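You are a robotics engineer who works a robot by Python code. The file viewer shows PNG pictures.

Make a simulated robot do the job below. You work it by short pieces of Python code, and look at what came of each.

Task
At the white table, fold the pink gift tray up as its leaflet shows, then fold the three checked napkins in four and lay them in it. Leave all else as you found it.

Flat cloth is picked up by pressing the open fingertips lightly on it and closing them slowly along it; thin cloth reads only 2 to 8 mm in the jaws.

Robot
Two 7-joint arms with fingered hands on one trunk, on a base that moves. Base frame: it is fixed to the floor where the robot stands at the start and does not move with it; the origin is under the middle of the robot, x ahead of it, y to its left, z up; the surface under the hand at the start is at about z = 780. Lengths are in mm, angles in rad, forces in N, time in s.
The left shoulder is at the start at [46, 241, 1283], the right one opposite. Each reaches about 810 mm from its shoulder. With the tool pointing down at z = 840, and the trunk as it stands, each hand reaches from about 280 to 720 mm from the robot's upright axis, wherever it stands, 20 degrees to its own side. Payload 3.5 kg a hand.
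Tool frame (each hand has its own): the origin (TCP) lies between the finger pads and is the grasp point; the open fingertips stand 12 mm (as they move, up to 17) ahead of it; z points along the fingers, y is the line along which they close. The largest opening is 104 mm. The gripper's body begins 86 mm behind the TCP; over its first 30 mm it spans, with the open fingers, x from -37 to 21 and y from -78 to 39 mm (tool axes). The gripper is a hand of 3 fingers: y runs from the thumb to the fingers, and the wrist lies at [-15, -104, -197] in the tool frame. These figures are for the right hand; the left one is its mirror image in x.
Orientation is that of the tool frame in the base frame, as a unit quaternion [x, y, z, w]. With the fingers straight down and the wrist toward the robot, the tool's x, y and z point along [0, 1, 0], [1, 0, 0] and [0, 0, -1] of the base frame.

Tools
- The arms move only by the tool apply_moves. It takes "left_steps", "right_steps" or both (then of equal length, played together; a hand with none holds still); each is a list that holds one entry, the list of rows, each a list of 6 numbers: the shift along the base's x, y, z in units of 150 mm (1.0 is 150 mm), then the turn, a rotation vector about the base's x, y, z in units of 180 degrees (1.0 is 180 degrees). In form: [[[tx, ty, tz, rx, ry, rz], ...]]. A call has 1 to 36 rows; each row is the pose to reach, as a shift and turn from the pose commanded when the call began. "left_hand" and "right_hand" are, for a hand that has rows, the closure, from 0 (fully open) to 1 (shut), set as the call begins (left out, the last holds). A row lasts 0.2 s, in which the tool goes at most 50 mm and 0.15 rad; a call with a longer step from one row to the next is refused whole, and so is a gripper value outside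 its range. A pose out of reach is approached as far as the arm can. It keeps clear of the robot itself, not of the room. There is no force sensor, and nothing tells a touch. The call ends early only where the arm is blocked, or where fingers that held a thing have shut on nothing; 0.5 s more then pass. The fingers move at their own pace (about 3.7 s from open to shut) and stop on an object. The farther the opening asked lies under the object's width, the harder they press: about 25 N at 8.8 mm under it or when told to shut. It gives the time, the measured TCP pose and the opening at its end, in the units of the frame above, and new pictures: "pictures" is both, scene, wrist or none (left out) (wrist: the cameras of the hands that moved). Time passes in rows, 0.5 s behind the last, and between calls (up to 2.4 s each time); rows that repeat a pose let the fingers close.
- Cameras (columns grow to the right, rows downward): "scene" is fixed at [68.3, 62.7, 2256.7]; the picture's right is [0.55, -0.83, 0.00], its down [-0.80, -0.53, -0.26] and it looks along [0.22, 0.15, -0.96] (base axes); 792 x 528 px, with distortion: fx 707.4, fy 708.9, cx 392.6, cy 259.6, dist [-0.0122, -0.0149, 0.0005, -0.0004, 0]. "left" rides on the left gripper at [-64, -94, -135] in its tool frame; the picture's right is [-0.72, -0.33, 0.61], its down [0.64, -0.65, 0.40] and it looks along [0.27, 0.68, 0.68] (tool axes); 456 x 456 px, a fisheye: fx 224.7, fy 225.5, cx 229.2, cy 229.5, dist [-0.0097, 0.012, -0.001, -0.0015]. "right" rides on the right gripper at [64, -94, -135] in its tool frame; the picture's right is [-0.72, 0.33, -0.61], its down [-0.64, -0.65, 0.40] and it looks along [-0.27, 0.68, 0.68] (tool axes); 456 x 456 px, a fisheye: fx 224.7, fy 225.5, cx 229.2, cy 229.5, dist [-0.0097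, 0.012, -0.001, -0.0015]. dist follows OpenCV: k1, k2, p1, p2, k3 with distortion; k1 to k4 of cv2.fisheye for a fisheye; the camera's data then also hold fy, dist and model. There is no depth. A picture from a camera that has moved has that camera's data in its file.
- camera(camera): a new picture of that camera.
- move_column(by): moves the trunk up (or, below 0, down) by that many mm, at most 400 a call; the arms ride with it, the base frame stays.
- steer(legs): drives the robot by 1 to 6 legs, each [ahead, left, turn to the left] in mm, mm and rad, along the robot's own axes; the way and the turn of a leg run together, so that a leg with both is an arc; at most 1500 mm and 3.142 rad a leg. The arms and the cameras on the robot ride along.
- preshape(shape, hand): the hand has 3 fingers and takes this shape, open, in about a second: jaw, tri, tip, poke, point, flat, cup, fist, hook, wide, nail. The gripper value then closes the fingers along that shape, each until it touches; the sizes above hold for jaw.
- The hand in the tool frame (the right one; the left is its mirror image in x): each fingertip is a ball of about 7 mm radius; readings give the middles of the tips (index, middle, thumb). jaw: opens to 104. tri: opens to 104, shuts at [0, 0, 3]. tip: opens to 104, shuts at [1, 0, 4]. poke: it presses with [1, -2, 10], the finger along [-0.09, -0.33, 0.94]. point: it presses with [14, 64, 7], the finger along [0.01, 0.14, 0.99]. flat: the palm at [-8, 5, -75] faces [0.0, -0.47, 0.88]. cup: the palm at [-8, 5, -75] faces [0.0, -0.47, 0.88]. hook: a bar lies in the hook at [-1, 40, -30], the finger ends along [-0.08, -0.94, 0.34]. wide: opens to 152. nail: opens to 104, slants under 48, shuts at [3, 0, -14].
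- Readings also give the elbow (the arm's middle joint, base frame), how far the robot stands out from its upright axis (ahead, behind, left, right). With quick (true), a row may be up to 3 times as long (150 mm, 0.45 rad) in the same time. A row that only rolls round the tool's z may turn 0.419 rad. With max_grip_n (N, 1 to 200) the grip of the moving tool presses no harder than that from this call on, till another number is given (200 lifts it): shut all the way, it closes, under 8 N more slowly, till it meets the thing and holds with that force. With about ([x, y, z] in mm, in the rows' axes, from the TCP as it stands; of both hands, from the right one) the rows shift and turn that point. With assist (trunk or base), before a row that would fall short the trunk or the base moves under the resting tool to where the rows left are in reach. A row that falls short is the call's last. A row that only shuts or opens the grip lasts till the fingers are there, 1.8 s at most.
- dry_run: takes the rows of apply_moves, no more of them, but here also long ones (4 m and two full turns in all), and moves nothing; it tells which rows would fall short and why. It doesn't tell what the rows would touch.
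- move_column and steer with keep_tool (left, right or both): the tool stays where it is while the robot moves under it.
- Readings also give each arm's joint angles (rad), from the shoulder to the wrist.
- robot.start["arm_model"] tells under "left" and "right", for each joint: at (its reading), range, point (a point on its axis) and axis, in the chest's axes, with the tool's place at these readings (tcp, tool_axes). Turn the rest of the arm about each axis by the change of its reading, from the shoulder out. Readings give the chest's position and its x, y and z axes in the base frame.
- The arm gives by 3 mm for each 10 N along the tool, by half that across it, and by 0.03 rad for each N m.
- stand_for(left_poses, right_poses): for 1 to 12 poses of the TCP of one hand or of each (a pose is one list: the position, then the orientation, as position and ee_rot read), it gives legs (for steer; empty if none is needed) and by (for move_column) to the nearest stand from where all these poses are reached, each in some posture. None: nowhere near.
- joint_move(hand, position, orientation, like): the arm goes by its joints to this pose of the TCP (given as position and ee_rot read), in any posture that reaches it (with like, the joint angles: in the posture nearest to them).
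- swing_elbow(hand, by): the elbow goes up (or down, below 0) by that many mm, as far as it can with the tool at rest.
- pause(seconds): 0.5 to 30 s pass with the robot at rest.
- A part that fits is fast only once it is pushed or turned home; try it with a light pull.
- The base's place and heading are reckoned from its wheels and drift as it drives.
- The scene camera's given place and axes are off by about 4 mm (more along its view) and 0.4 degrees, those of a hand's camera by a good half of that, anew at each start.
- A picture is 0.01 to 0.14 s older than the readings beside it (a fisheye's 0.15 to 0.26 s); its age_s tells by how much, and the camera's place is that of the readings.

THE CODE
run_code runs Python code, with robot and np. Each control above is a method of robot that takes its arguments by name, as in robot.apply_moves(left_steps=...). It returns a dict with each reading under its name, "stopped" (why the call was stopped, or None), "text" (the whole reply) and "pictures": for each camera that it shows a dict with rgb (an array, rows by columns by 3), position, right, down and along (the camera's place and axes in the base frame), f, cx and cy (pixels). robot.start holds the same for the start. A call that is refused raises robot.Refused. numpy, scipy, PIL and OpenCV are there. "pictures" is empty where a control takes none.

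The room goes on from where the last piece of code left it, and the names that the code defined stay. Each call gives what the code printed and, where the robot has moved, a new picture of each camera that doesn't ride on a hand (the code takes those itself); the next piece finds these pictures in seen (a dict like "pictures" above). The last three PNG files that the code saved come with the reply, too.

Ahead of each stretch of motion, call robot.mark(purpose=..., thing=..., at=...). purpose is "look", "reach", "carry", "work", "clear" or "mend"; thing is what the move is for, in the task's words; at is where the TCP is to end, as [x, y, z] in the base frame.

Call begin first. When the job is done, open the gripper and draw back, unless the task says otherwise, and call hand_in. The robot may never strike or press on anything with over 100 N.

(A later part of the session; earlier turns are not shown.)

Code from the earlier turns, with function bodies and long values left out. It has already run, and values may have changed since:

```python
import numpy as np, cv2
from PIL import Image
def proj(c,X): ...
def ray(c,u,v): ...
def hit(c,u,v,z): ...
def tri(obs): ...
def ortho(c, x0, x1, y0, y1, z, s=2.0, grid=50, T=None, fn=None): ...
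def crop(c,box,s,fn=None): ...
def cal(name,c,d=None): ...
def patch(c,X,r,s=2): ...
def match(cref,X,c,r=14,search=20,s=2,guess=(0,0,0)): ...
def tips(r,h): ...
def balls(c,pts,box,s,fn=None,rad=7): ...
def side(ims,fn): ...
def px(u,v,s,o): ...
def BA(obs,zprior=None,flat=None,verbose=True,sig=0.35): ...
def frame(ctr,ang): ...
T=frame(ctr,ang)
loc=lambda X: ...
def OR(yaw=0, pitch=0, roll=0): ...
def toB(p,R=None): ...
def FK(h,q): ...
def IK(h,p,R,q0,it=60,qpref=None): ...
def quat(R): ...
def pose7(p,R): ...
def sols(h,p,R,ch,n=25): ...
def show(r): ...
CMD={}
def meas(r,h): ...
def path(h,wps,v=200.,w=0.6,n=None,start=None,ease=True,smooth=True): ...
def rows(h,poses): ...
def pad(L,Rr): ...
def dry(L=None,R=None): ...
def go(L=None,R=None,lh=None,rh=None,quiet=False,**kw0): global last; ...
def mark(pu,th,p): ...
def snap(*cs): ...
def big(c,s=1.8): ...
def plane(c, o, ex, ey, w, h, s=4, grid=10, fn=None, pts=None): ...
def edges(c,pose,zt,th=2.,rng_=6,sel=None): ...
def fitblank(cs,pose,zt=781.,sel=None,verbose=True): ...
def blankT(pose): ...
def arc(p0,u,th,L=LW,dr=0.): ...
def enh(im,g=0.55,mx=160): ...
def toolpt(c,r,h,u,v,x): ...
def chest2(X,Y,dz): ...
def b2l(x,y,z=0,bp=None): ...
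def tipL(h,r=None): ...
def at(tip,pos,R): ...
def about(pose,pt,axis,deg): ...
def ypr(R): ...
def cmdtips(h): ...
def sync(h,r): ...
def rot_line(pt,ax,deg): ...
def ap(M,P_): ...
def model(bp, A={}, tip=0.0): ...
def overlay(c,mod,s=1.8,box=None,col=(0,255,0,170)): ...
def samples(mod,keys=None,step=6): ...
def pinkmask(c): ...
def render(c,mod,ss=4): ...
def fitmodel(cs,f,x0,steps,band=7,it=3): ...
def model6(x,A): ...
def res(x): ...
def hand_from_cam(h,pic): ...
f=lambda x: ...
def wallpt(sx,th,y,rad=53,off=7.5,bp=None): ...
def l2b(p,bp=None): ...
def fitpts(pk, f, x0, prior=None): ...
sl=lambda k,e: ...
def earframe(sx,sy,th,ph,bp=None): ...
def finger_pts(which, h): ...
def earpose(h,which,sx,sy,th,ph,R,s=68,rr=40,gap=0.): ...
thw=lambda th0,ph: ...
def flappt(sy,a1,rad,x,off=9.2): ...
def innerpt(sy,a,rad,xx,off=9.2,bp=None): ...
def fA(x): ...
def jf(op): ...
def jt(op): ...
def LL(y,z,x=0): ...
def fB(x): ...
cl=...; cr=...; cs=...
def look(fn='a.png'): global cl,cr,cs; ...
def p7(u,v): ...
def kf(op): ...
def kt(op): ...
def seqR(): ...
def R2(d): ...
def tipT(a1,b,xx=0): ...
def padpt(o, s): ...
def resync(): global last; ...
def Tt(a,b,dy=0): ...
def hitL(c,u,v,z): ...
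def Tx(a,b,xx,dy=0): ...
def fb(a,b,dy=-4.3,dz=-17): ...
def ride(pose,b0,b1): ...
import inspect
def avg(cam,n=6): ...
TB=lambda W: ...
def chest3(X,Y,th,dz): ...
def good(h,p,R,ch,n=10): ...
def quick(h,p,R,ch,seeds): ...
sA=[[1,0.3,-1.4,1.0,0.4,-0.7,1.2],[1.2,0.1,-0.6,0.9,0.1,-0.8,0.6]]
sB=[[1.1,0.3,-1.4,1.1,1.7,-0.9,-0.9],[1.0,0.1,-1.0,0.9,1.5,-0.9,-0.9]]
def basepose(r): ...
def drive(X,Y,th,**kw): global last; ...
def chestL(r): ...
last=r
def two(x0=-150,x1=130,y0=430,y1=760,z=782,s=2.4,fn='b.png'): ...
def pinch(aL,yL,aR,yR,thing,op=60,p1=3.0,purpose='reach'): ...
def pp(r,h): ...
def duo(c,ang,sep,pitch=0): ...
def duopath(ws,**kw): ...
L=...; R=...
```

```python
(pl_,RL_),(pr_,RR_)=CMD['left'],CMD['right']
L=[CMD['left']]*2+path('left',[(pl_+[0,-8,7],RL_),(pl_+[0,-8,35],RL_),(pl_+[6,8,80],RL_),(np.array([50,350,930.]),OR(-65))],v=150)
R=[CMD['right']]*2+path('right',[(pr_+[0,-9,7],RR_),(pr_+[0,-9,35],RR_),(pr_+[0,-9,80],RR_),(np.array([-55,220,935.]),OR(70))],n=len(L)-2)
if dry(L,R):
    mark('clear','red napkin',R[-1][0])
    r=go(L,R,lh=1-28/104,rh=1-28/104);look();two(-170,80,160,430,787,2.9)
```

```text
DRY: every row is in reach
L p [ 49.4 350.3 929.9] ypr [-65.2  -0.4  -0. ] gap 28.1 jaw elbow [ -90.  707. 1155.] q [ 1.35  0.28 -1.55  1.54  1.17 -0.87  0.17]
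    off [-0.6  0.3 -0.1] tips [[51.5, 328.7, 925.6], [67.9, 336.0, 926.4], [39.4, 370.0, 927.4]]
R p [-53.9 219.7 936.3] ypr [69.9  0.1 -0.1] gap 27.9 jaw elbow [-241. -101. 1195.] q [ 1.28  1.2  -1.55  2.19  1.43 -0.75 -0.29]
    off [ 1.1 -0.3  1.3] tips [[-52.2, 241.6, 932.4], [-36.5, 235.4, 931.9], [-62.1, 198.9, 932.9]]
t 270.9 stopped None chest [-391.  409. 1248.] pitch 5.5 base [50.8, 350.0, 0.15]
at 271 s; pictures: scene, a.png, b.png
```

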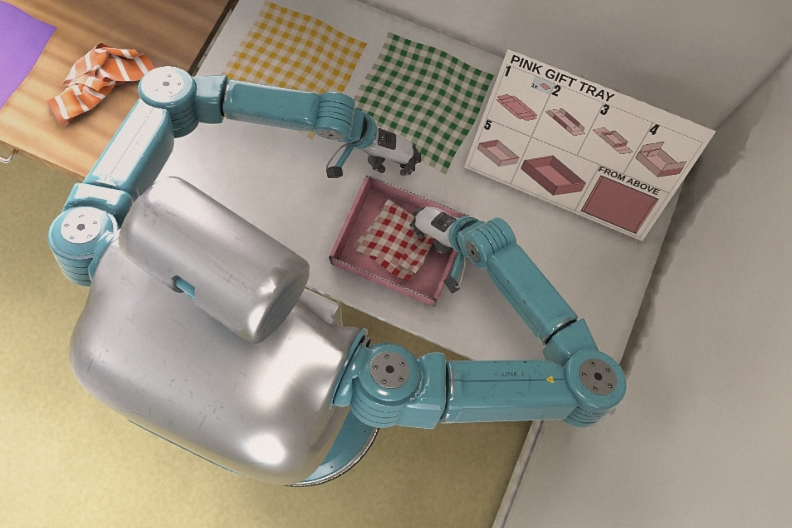

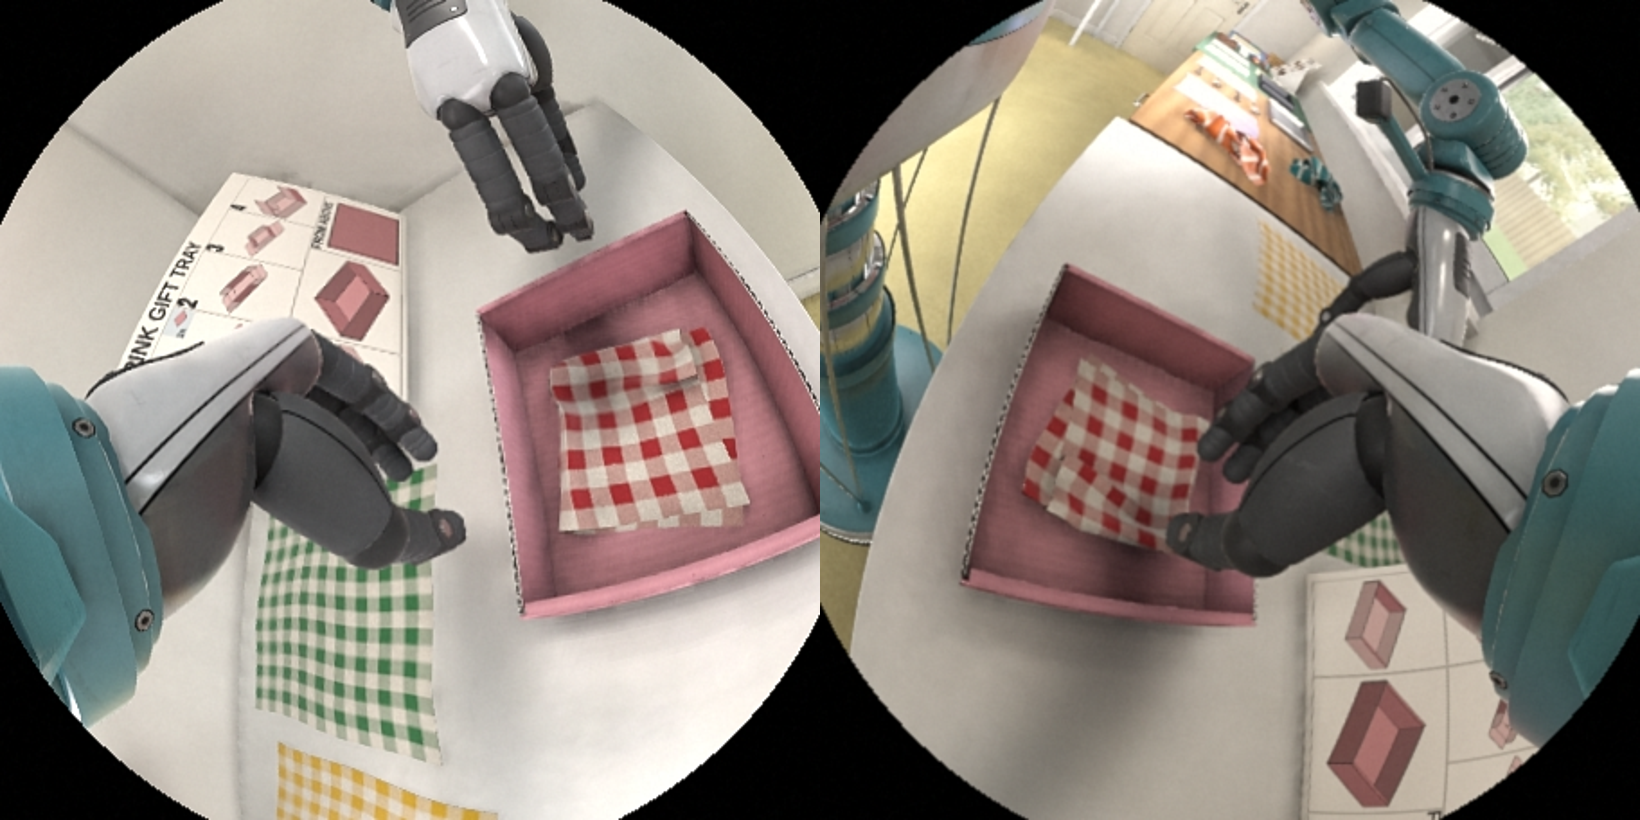

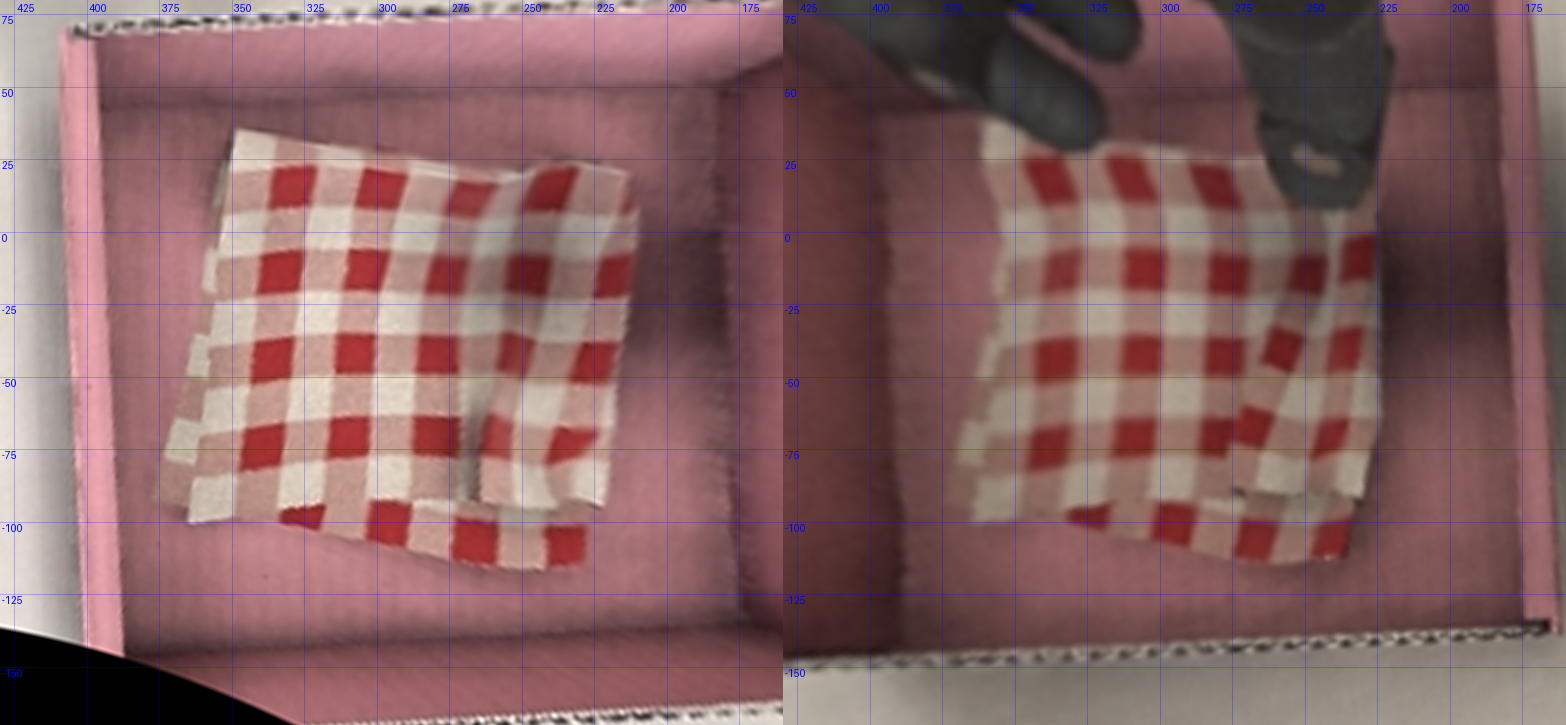

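```python
b=basepose(last)
for dz in [-120,-140,-160,-180]:
    c_=chest3(b[0],b[1],b[2],dz)
    out=[]
    for h,p,R,s in [('left',(283,497,788),OR(0),sA),('right',(282,291,788),OR(0),sA),('left',(283,497,860),OR(0),sA),('left',(-75,690,930),OR(0),[[0.7,1.4,-1.1,2.3,.5,-1,1.2]]),('left',(-40,660,925),OR(0),[[0.7,1.4,-1.1,2.3,.5,-1,1.2]]),('right',(-40,470,925),OR(0),sA),
        ('right',(-48,563,790),OR(90),sB),('right',(-48,563,940),OR(90),sB),('right',(-91,384,1005),OR(94),sB),('left',(-6,372,1005),OR(-86),sB),('left',(2,240,810),OR(-86),sB),('right',(-84,252,810),OR(94),sB)]:
        out.append(float(quick(h,p,R,c_,s)))
    print(dz,out)
# leaflet top-left corner
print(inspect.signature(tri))
side([crop(cs,(440,30,560,190),5),crop(cl,(50,80,250,280),4)],'a.png')
```

```text
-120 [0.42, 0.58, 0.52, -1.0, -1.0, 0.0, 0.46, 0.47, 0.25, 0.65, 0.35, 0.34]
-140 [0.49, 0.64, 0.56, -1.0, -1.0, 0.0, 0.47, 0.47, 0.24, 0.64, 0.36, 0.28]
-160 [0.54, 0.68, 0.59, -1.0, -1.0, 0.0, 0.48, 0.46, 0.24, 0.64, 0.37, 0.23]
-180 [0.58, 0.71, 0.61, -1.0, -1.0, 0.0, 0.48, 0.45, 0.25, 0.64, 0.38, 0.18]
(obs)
at 271 s; pictures: a.png
```

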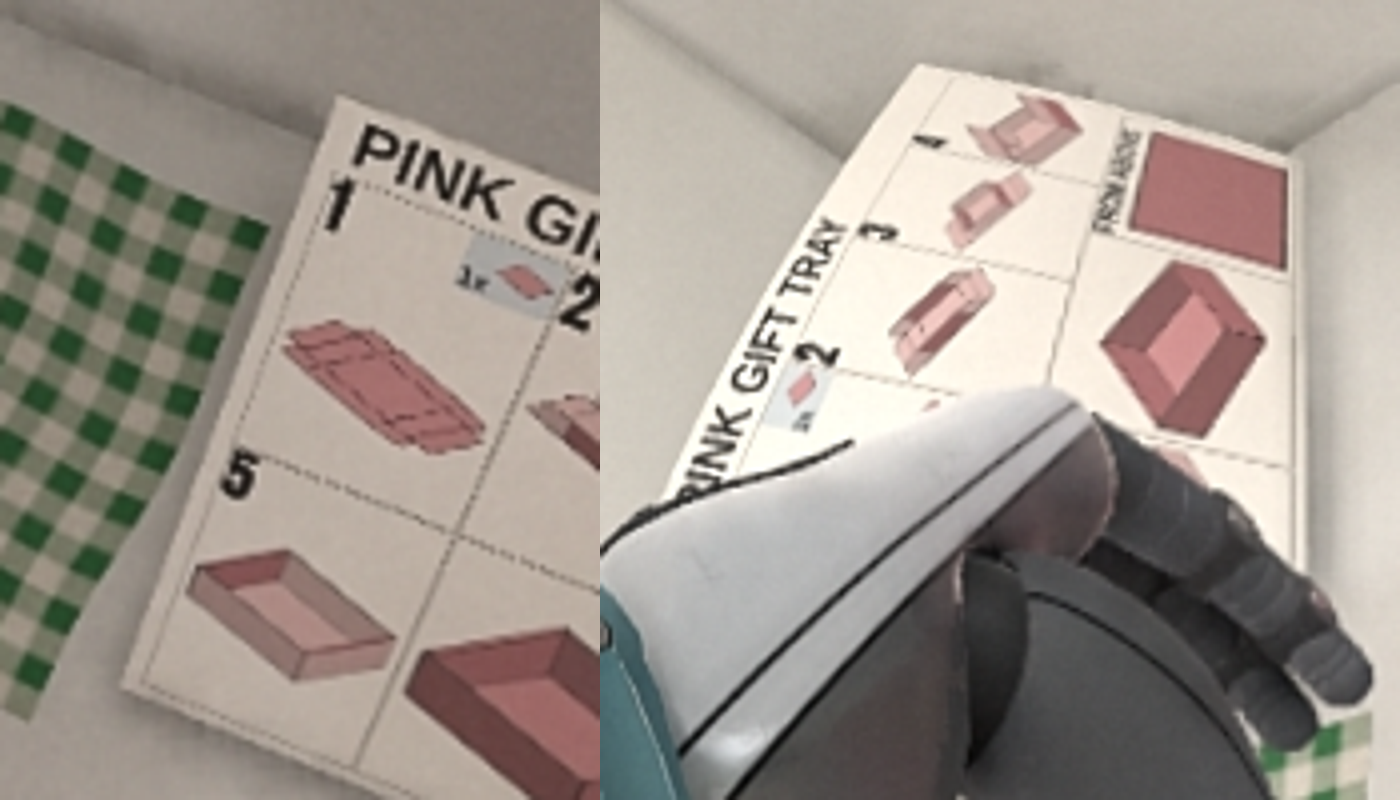

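```python
t_=tri([(cl,130,96.2),(cs,715,131)]);print(t_)
P_=loc(t_[0] if isinstance(t_,tuple) else t_);print(P_, hitL(cs,440+337/5,30+97/5,P_[2]),hitL(cs,440+122/5,30+688/5,780))
sC=[[0.7,1.4,-1.1,2.3,.5,-1,1.2]]+sA;sD=[[0.8,0,-1.4,1.6,0,-1.6,1.5]]+sA
for dz in [-115,-130,-145]:
    c_=chest3(b[0],b[1],b[2],dz)
    print(dz,[float(quick(h,p,R,c_,s)) for h,p,R,s in [('left',(283,497,788),OR(0),sA),('left',(80,685,935),OR(0),sC),('left',(50,685,890),OR(0),sC),('left',(-30,685,798),OR(0),sC),('left',(-45,685,810),OR(0),sC),('left',(-30,685,850),OR(-20),sC),
       ('right',(80,480,935),OR(0),sD),('right',(50,480,890),OR(0),sD),('right',(-30,480,798),OR(0),sD),('right',(-45,480,810),OR(0),sD),('right',(-30,480,850),OR(20),sD)]])
```

```text
(array([ 891.22098982, -134.32074784, 1037.08483275]), [array([ 0.2, -0.1]), array([-0. , -0.3])])
[ 339.3206744  -186.77214353 1037.08483275] [ 328.88679587  234.50567805 1037.08483275] [176.16557861 230.09025164 780.        ]
-115 [0.39, 0.38, 0.29, 0.17, 0.09, 0.13, 0.22, 0.21, 0.26, 0.19, 0.33]
-130 [0.46, 0.35, 0.26, 0.12, 0.05, 0.09, 0.18, 0.17, 0.2, 0.14, 0.29]
-145 [0.5, 0.34, 0.23, 0.07, 0.0, 0.06, 0.15, 0.13, 0.15, 0.08, 0.24]
at 271 s; pictures: none, as the robot has not moved
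```

```python
hL=np.array([200,497,945.]);hR=np.array([200,296,945.])
R=path('right',[(np.array([70,270,950.]),OR(30)),(hR,OR(0))],v=220,w=0.7)
L=path('left',[(np.array([130,450,945.]),OR(-25)),(hL,OR(0))],n=len(R))
if dry(L,R):
    mark('reach','green napkin',hR+[0,0,-82])
    r=go(L,R,lh=1-60/104,rh=1-60/104)
    r=robot.move_column(by=-82);last=r
    for h in CMD: CMD[h]=meas(r,h);sync(h,r)
    show(r);look();two(120,440,230,560,780.5)
```

```text
DRY: every row is in reach
L p [199.9 497.3 944.8] ypr [ 0.1 -0.3 -0.1] gap 58.9 jaw elbow [ -89.  720. 1166.] q [ 1.38  0.32 -1.45  1.28  0.75 -1.16  1.08]
    off [-0.1  0.3 -0.2] tips [[237.4, 491.3, 940.9], [236.9, 508.2, 940.8], [162.4, 496.9, 942.2]]
R p [200.7 295.6 946.5] ypr [ 0.1 -0.  -0.2] gap 58.9 jaw elbow [ -93.   76. 1161.] q [ 1.35  0.42 -1.4   1.35  0.73 -1.18  1.04]
    off [ 0.7 -0.4  1.5] tips [[237.8, 302.0, 942.0], [237.8, 285.3, 943.1], [162.9, 295.5, 943.5]]
t 273.4 stopped None chest [-391.  409. 1248.] pitch 5.5 base [50.8, 350.0, 0.15]
sync left [-0.4 -0.5 -1.3] [ 0.1 -0.1 -0.1] [ 0.1 -0.1 -0.1]
sync right [-0.5 -0.5 -1.7] [ 0.1 -0.  -0.2] [ 0.1 -0.  -0.2]
L p [200.2 497.1 864.2] ypr [ 0.1 -0.1 -0.1] gap 58.9 jaw elbow [-103.  697.  994.] q [ 1.08  0.22 -0.87  1.42  0.36 -1.43  0.78]
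    off [0.4 0.5 1.3] tips [[237.7, 491.1, 860.5], [237.2, 508.0, 860.3], [162.7, 496.8, 861.5]]
R p [200.8 295.2 865.1] ypr [ 0.1 -0.  -0.2] gap 58.9 jaw elbow [-105.   97.  994.] q [ 1.06  0.32 -0.86  1.48  0.4  -1.43  0.77]
    off [0.5 0.5 1.7] tips [[237.8, 301.7, 860.6], [237.9, 285.0, 861.7], [163.0, 295.1, 862.1]]
t 275.0 stopped None chest [-368.  409. 1166.] pitch 9.3 base [50.7, 350.0, 0.15]
at 275 s; pictures: scene, a.png, b.png
```

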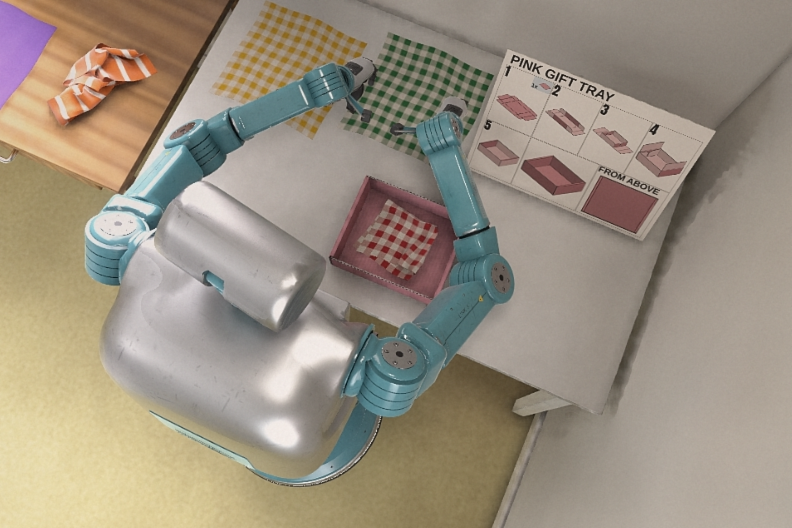

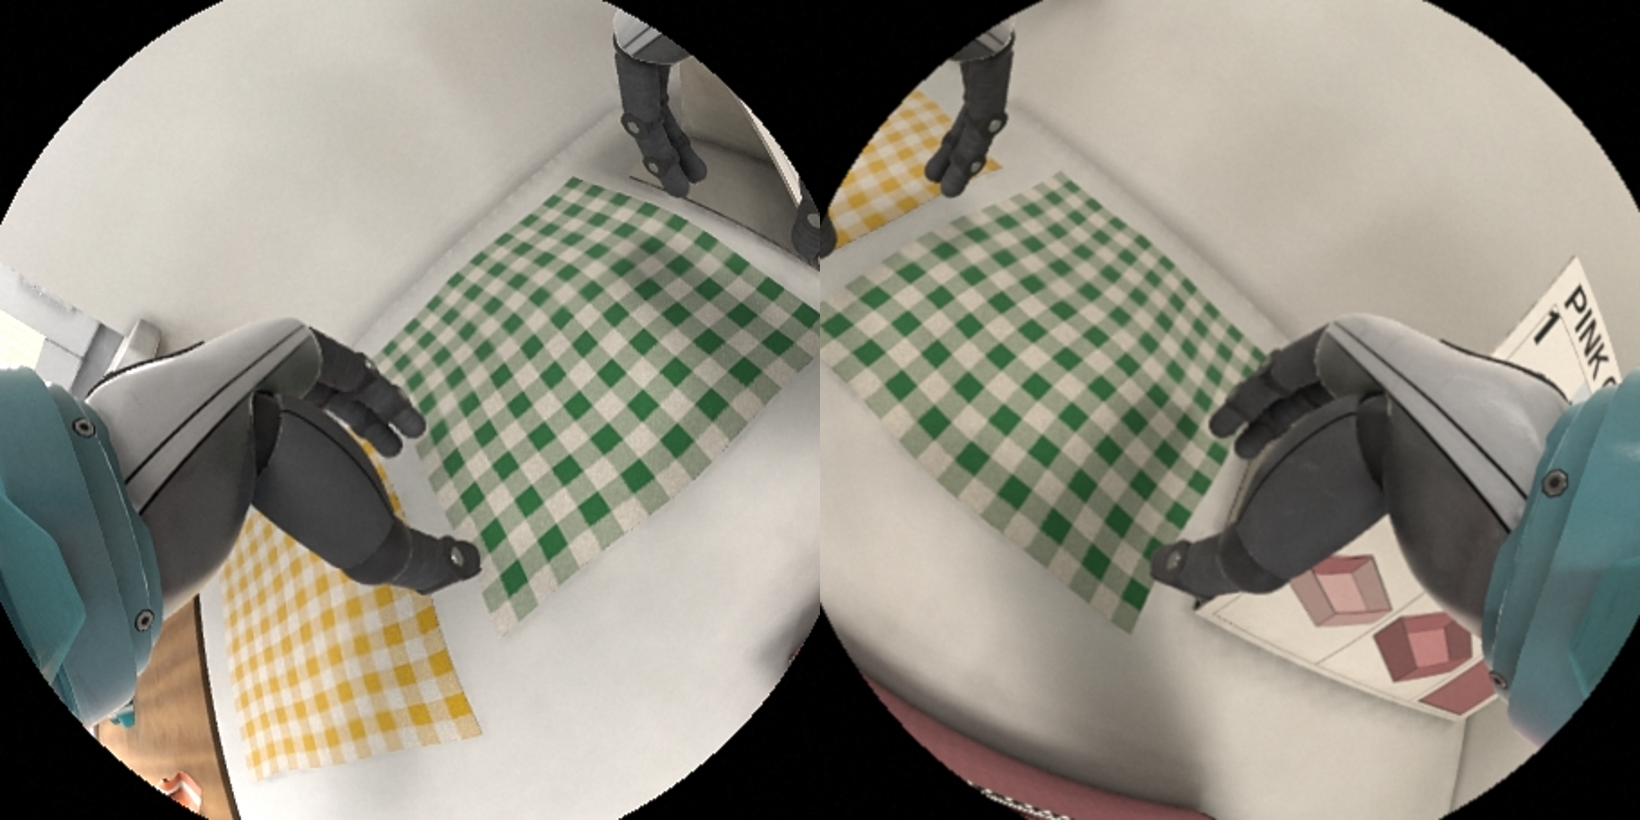

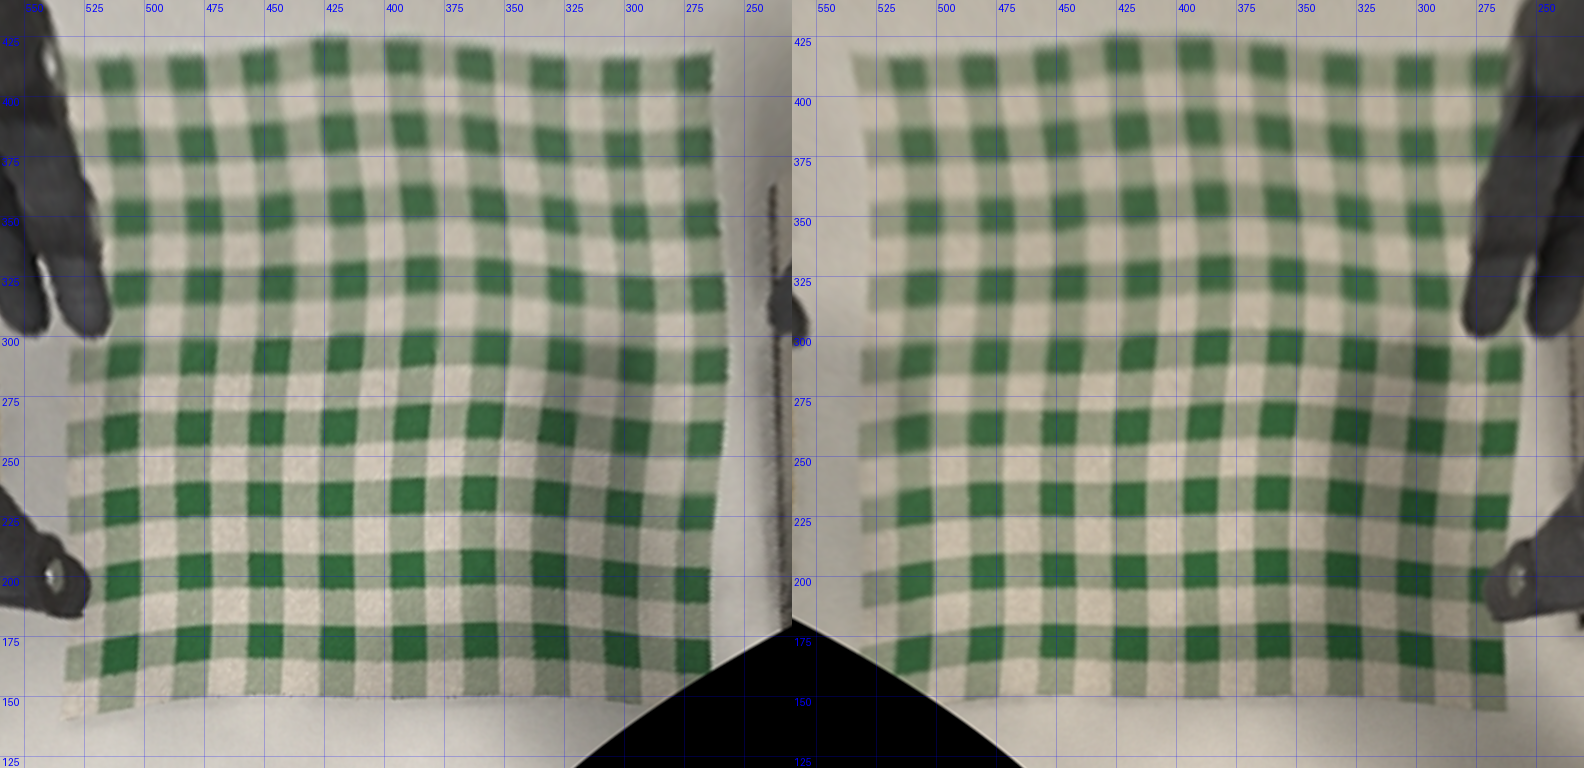

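```python
aL=np.array([283,499,787.5]);aR=np.array([282,292.5,787.3])
def pinch(aL,yL,aR,yR,thing,op=60,p1=3.0,purpose='reach',via=None):
    def down(h,a,y):
        w=[(a+[0,0,13],OR(y,1))]
        if via is not None: w=[(a+via,OR(y,1))]+w
        return path(h,w,n=4 if via is None else 6)+[(a+[0,0,5],OR(y,1)),(a,OR(y,1))]
    L=down('left',aL,yL) if aL is not None else None;R=down('right',aR,yR) if aR is not None else None
    if not dry(L,R): return
    a=aR if aR is not None else aL
    mark(purpose,thing,a)
    r=go(L,R,lh=1-op/104,rh=1-op/104);print(r['left_fingertips'],r['right_fingertips'])
    offs=[meas(r,h)[0][2]-CMD[h][0][2] for h in ('left','right')]
    if min(offs)<3.0: print('light contact',offs);return r
    ps=np.r_[np.linspace(1,p1,9),p1,p1]
    mark('work',thing,a)
    r=go([(aL,OR(yL,p)) for p in ps] if L else None,[(aR,OR(yR,p)) for p in ps] if R else None,lh=1,rh=1);print(r['left_fingertips'],r['right_fingertips'])
    return r
r=pinch(aL,0,aR,0,'green napkin',via=np.array([-14,0,40.]));look();two(120,440,230,560,780.5)
```

```text
DRY: every row is in reach
L p [283.4 499.  791.7] ypr [-0.2  0.7  0.2] gap 59.2 jaw elbow [ -78.  620. 1032.] q [ 1.22 -0.04 -0.87  0.59  0.36 -0.91  0.59]
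    off [0.4 0.  4.2] tips [[320.9, 492.8, 788.5], [320.5, 509.7, 788.4], [245.4, 499.9, 788.2]]
R p [283.1 293.9 791.5] ypr [-0.2  1.1  0.1] gap 58.7 jaw elbow [ -79.  168. 1017.] q [ 1.17  0.09 -0.86  0.75  0.38 -0.96  0.6 ]
    off [1.1 1.4 4.2] tips [[320.3, 300.2, 787.8], [320.2, 283.5, 788.8], [246.0, 293.3, 788.0]]
t 277.0 stopped None chest [-368.  409. 1166.] pitch 9.3 base [50.8, 350.0, 0.15]
[[-6.1, 37.5, 3.7], [10.8, 37.0, 3.8], [0.8, -38.0, 3.0]] [[6.4, 37.1, 4.5], [-10.3, 37.1, 3.4], [-0.8, -37.2, 2.8]]
L p [283.4 497.3 792. ] ypr [-0.5  3.4 -0.1] gap 0.0 jaw elbow [ -83.  630. 1020.] q [ 1.18 -0.   -0.88  0.68  0.32 -0.91  0.64]
    off [ 0.4 -1.7  4.5] tips [[280.9, 491.1, 790.5], [280.3, 508.1, 788.9], [272.5, 496.9, 789.7]]
R p [282.7 294.8 792.3] ypr [-0.1  3.   0.4] gap 0.0 jaw elbow [ -83.  161. 1010.] q [ 1.14  0.11 -0.86  0.81  0.35 -0.95  0.64]
    off [0.7 2.3 5. ] tips [[280.4, 300.8, 789.2], [281.9, 283.4, 788.4], [267.8, 295.5, 788.8]]
t 282.1 stopped None chest [-369.  409. 1166.] pitch 9.2 base [50.7, 350.0, 0.15]
[[-6.2, -2.6, 1.4], [10.8, -3.4, 2.9], [-0.5, -11.1, 1.6]] [[6.0, -2.5, 3.0], [-11.4, -1.0, 3.8], [0.7, -15.1, 2.7]]
at 282 s; pictures: scene, a.png, b.png
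```

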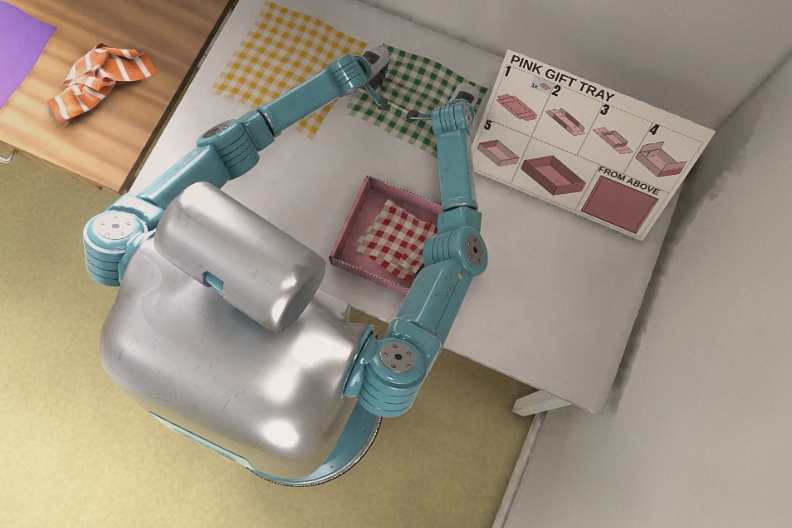

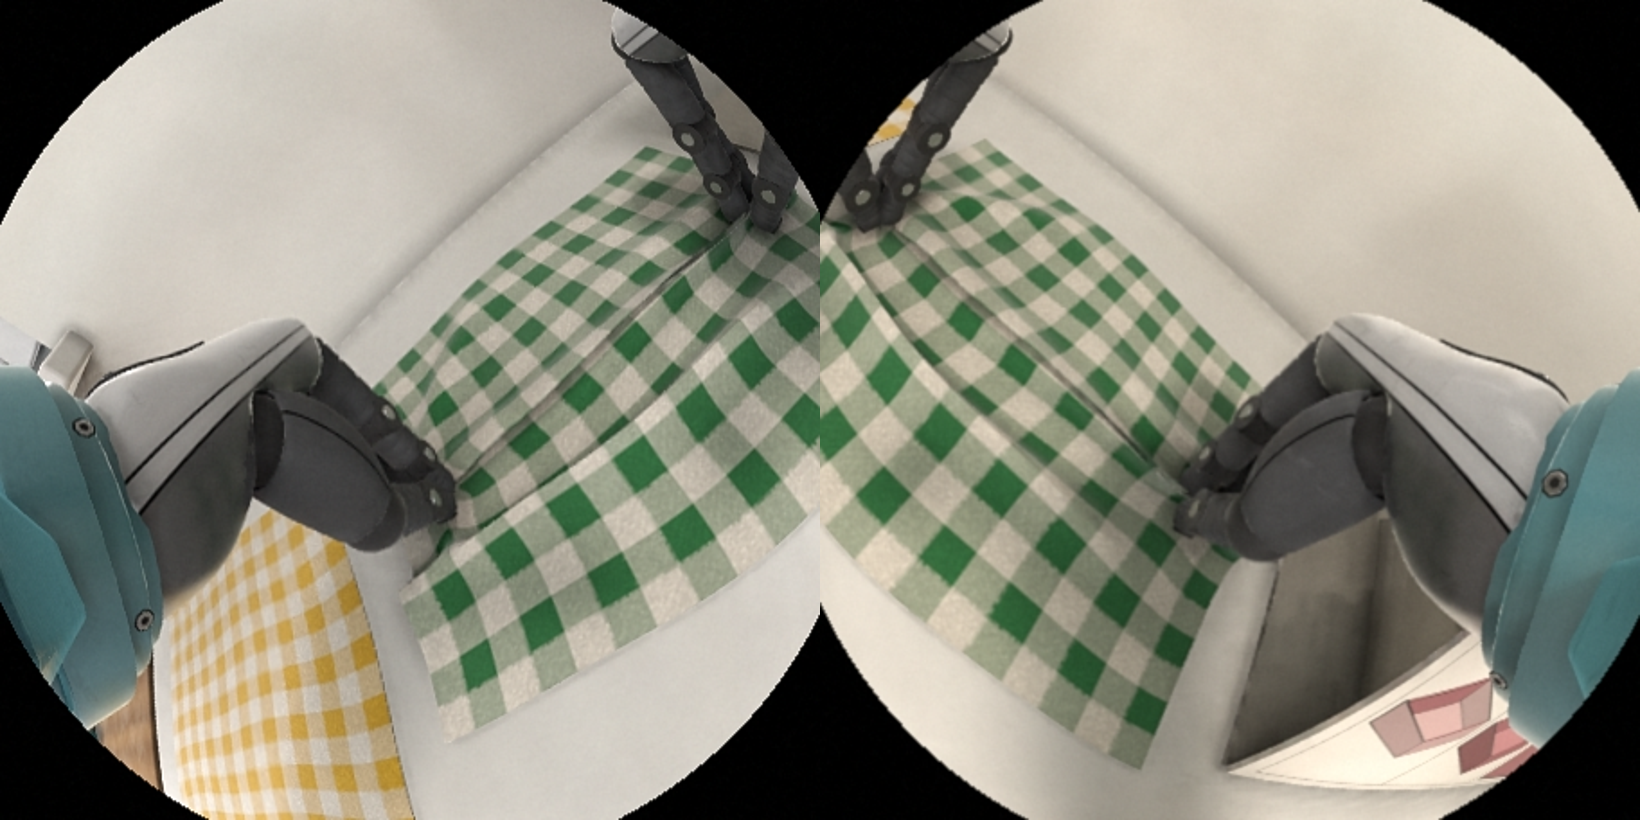

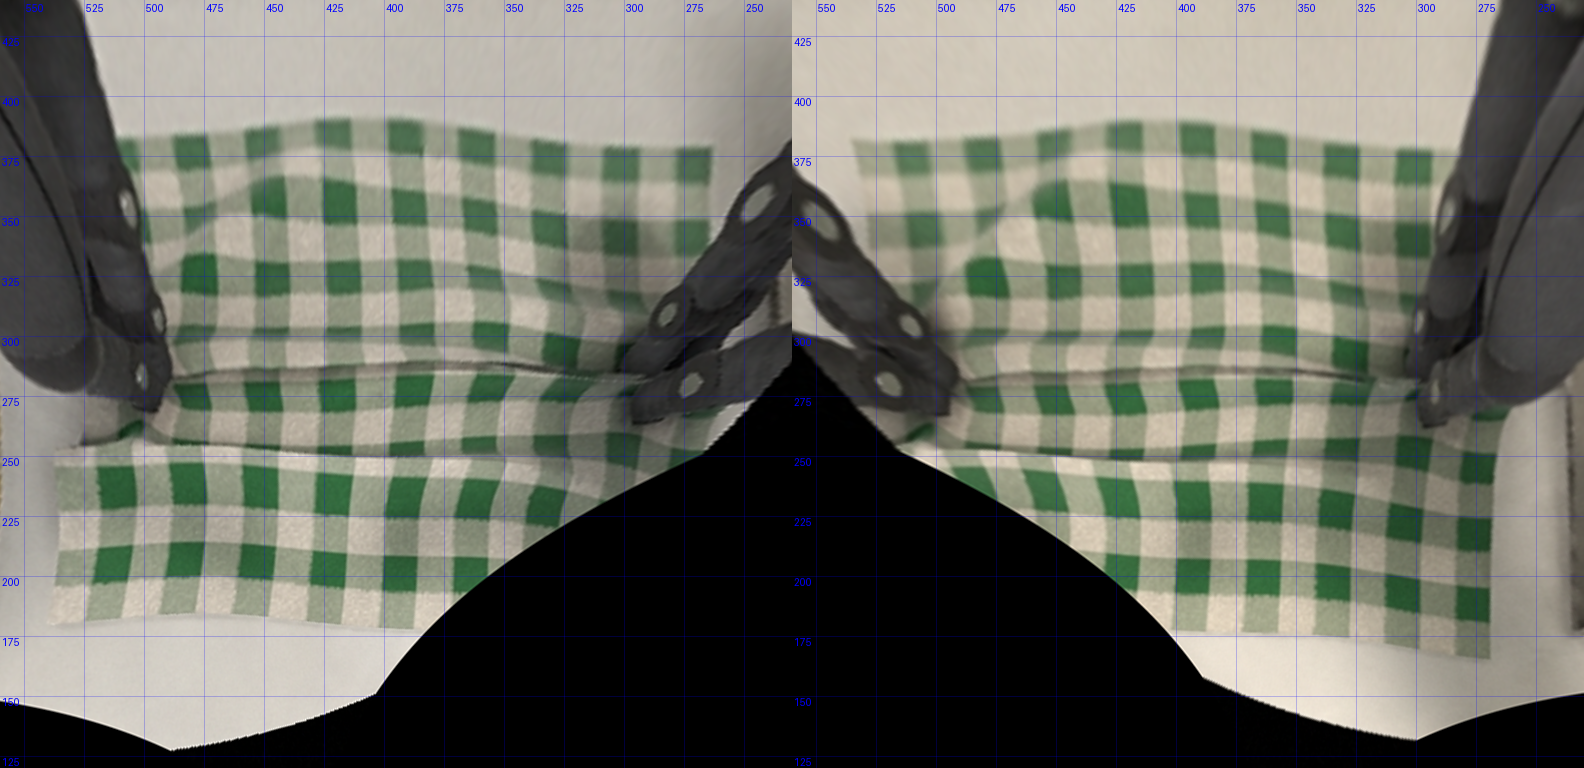

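```python
L=path('left',[(aL+[0,0,16],OR(0,2)),(aL+[-8,3,70],OR(0))],v=90);R=path('right',[(aR+[0,0,16],OR(0,2)),(aR+[-6,4,70],OR(0))],n=len(L))
dry(L,R);mark('work','green napkin',R[-1][0])
r=go(L,R);print(r['left_fingertips'],r['right_fingertips']);look()
```

```text
DRY: every row is in reach
L p [275.3 502.6 858.2] ypr [-0.2  0.1  0.2] gap 0.0 jaw elbow [ -75.  650. 1035.] q [ 1.23  0.06 -0.83  0.9   0.38 -1.18  0.6 ]
    off [0.3 0.6 0.7] tips [[272.9, 496.6, 854.8], [273.0, 513.4, 855.7], [266.9, 501.2, 856.1]]
R p [276.5 297.1 858.2] ypr [-0. -0.  0.] gap 0.0 jaw elbow [ -74.  151. 1029.] q [ 1.21  0.14 -0.82  0.97  0.41 -1.19  0.6 ]
    off [0.5 0.6 0.9] tips [[275.8, 302.8, 855.3], [274.3, 286.4, 855.4], [262.2, 297.0, 854.9]]
t 283.7 stopped None chest [-367.  409. 1166.] pitch 9.3 base [50.8, 350.0, 0.15]
[[-6.0, -2.4, 3.4], [10.8, -2.3, 2.5], [-1.4, -8.4, 2.1]] [[5.7, -0.7, 2.9], [-10.7, -2.2, 2.8], [-0.1, -14.3, 3.3]]
at 284 s; pictures: scene, a.png
```

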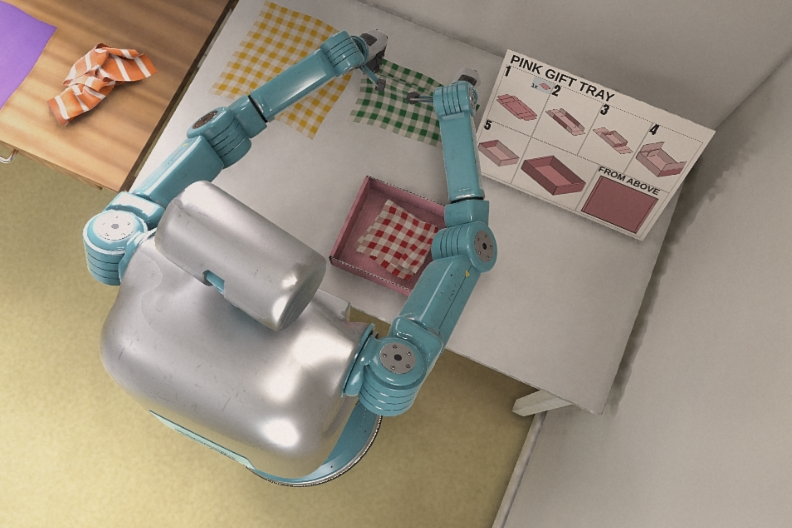

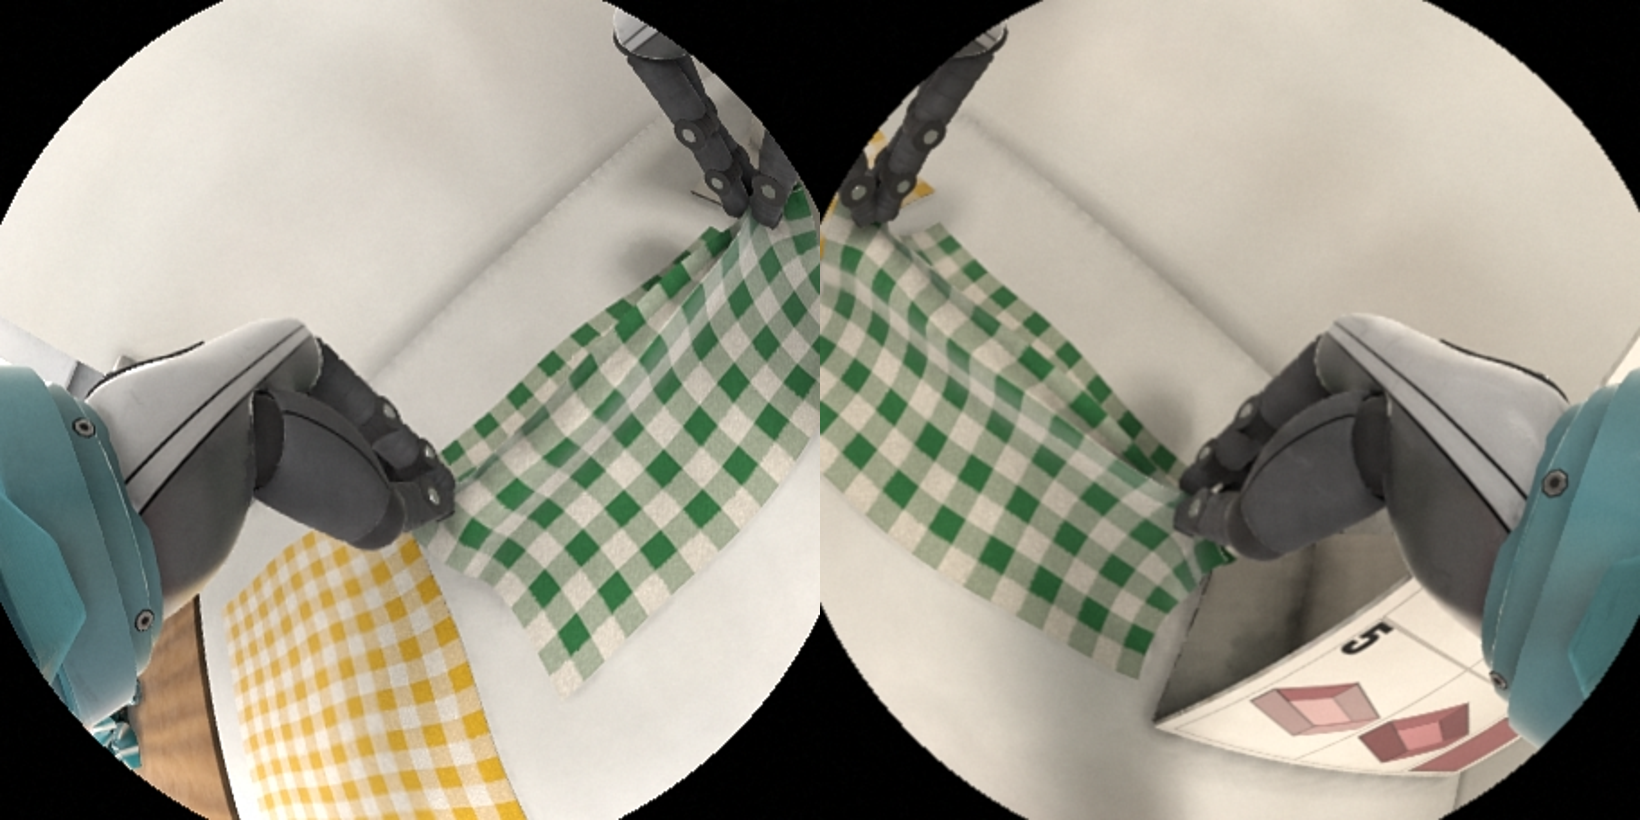

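```python
def pairpath(wp,sep,dx=0,**kw):
    L=path('left',[(np.array([x-dx,y+sep/2,z]),OR(0)) for x,y,z in wp],**kw);kw.pop('n',None)
    R=path('right',[(np.array([x+dx,y-sep/2,z]),OR(0)) for x,y,z in wp],n=len(L),**kw)
    if len(R)!=len(L): L=path('left',[(np.array([x-dx,y+sep/2,z]),OR(0)) for x,y,z in wp],n=len(R),**kw)
    return L,R
L,R=pairpath([(250,415,935),(175,510,955),(100,574,945)],210,dx=1,v=170)
if dry(L,R):
    mark('carry','green napkin',R[-1][0])
    r=go(L,R);look()
```

```text
DRY: every row is in reach
L p [ 99.  679.1 944.7] ypr [-0.3  0.2  0.2] gap 0.0 jaw elbow [-191.  859. 1012.] q [ 0.86  0.8  -0.52  2.06  0.71 -1.62  0.69]
    off [-0.   0.1 -0.3] tips [[96.5, 673.1, 941.3], [96.7, 689.9, 942.2], [90.6, 677.7, 942.6]]
R p [101.2 469.8 945.5] ypr [-0. -0.  0.] gap 0.0 jaw elbow [ -62.  196. 1057.] q [ 1.34  0.01 -1.19  1.6   0.5  -1.78  1.26]
    off [0.2 0.8 0.5] tips [[100.5, 475.5, 942.6], [99.0, 459.1, 942.7], [86.9, 469.7, 942.2]]
t 286.3 stopped None chest [-367.  409. 1166.] pitch 9.3 base [50.8, 350.0, 0.15]
at 288 s; pictures: scene, a.png
```

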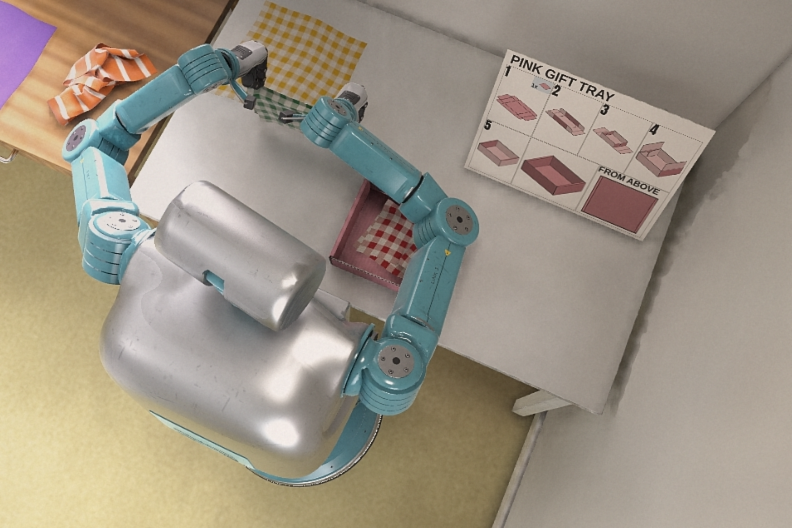

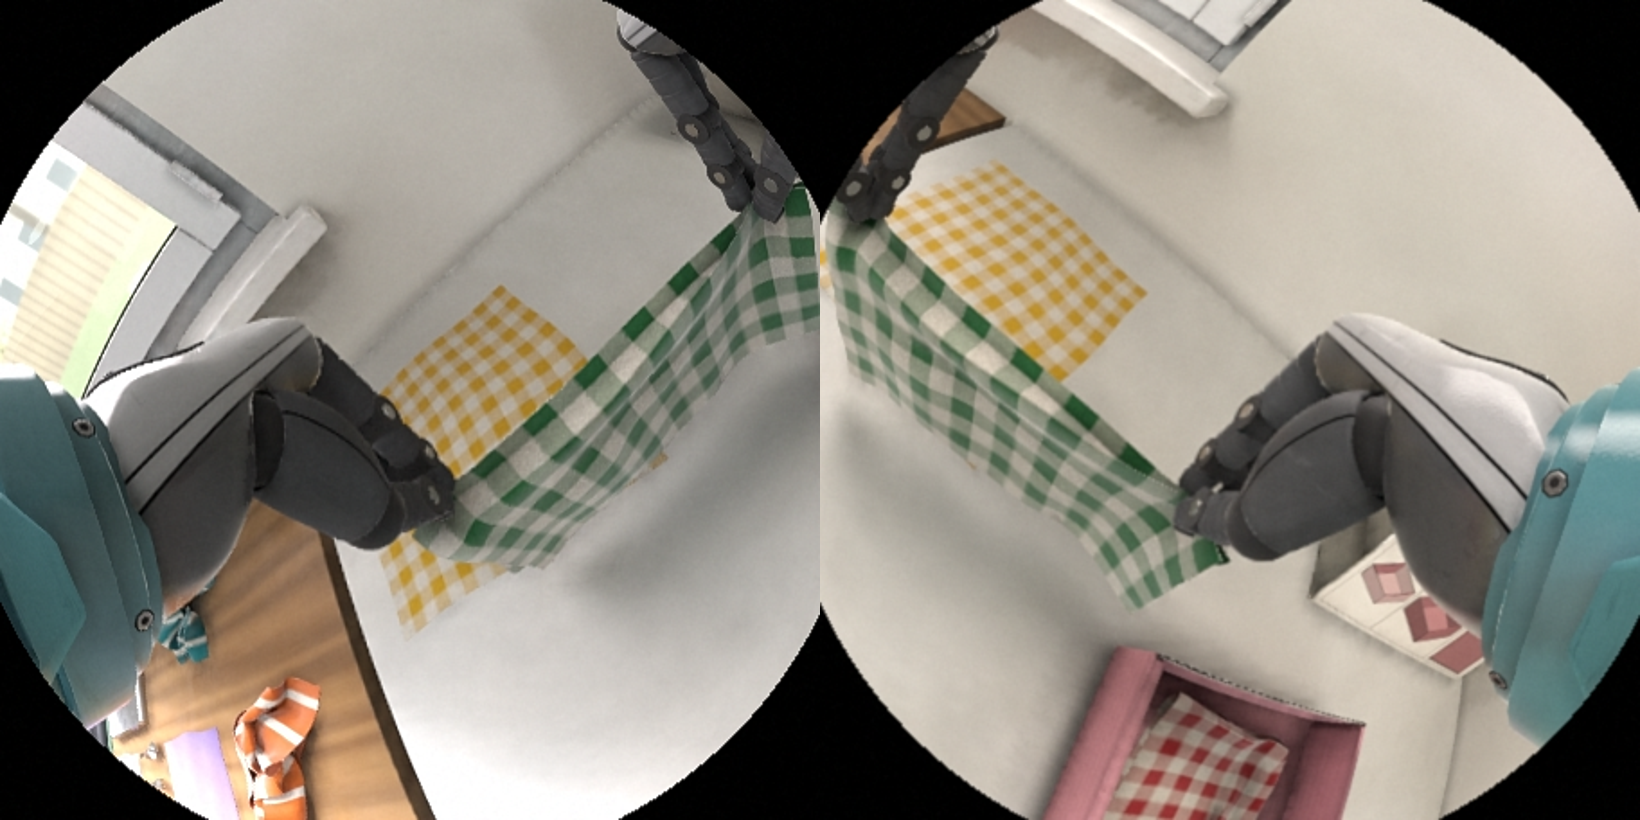

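```python
def virt(c,pt,W=700,H=520,f=520):
    # perspective view from the camera's place toward a point (L frame), z up
    C=np.array(c['position']);d=toB(pt)-C;d/=np.linalg.norm(d);rt=np.cross(d,[0,0,1]);rt/=np.linalg.norm(rt);dn=np.cross(d,rt)
    u,v=np.meshgrid(np.arange(W)-W/2,np.arange(H)-H/2)
    P=C+100*(d+u[...,None]/f*rt+v[...,None]/f*dn);uv=proj(c,P).astype(np.float32)
    return Image.fromarray(cv2.remap(c['rgb'],uv[...,0],uv[...,1],cv2.INTER_CUBIC))
side([virt(cl,[95,590,900],800,600,480),virt(cr,[95,560,900],800,600,480)],'a.png')
def front(c,X,y0,y1,z0,z1,s=2.6):
    TT=lambda W:T(np.stack([np.full_like(W[...,0],X),W[...,1],W[...,0]],-1))
    return ortho(c,z0,z1,y0,y1,0,s=s,grid=25,T=TT)
side([front(cl,90,425,730,780,970),front(cr,90,425,730,780,970)],'b.png')
```

```text
at 288 s; pictures: a.png, b.png
```

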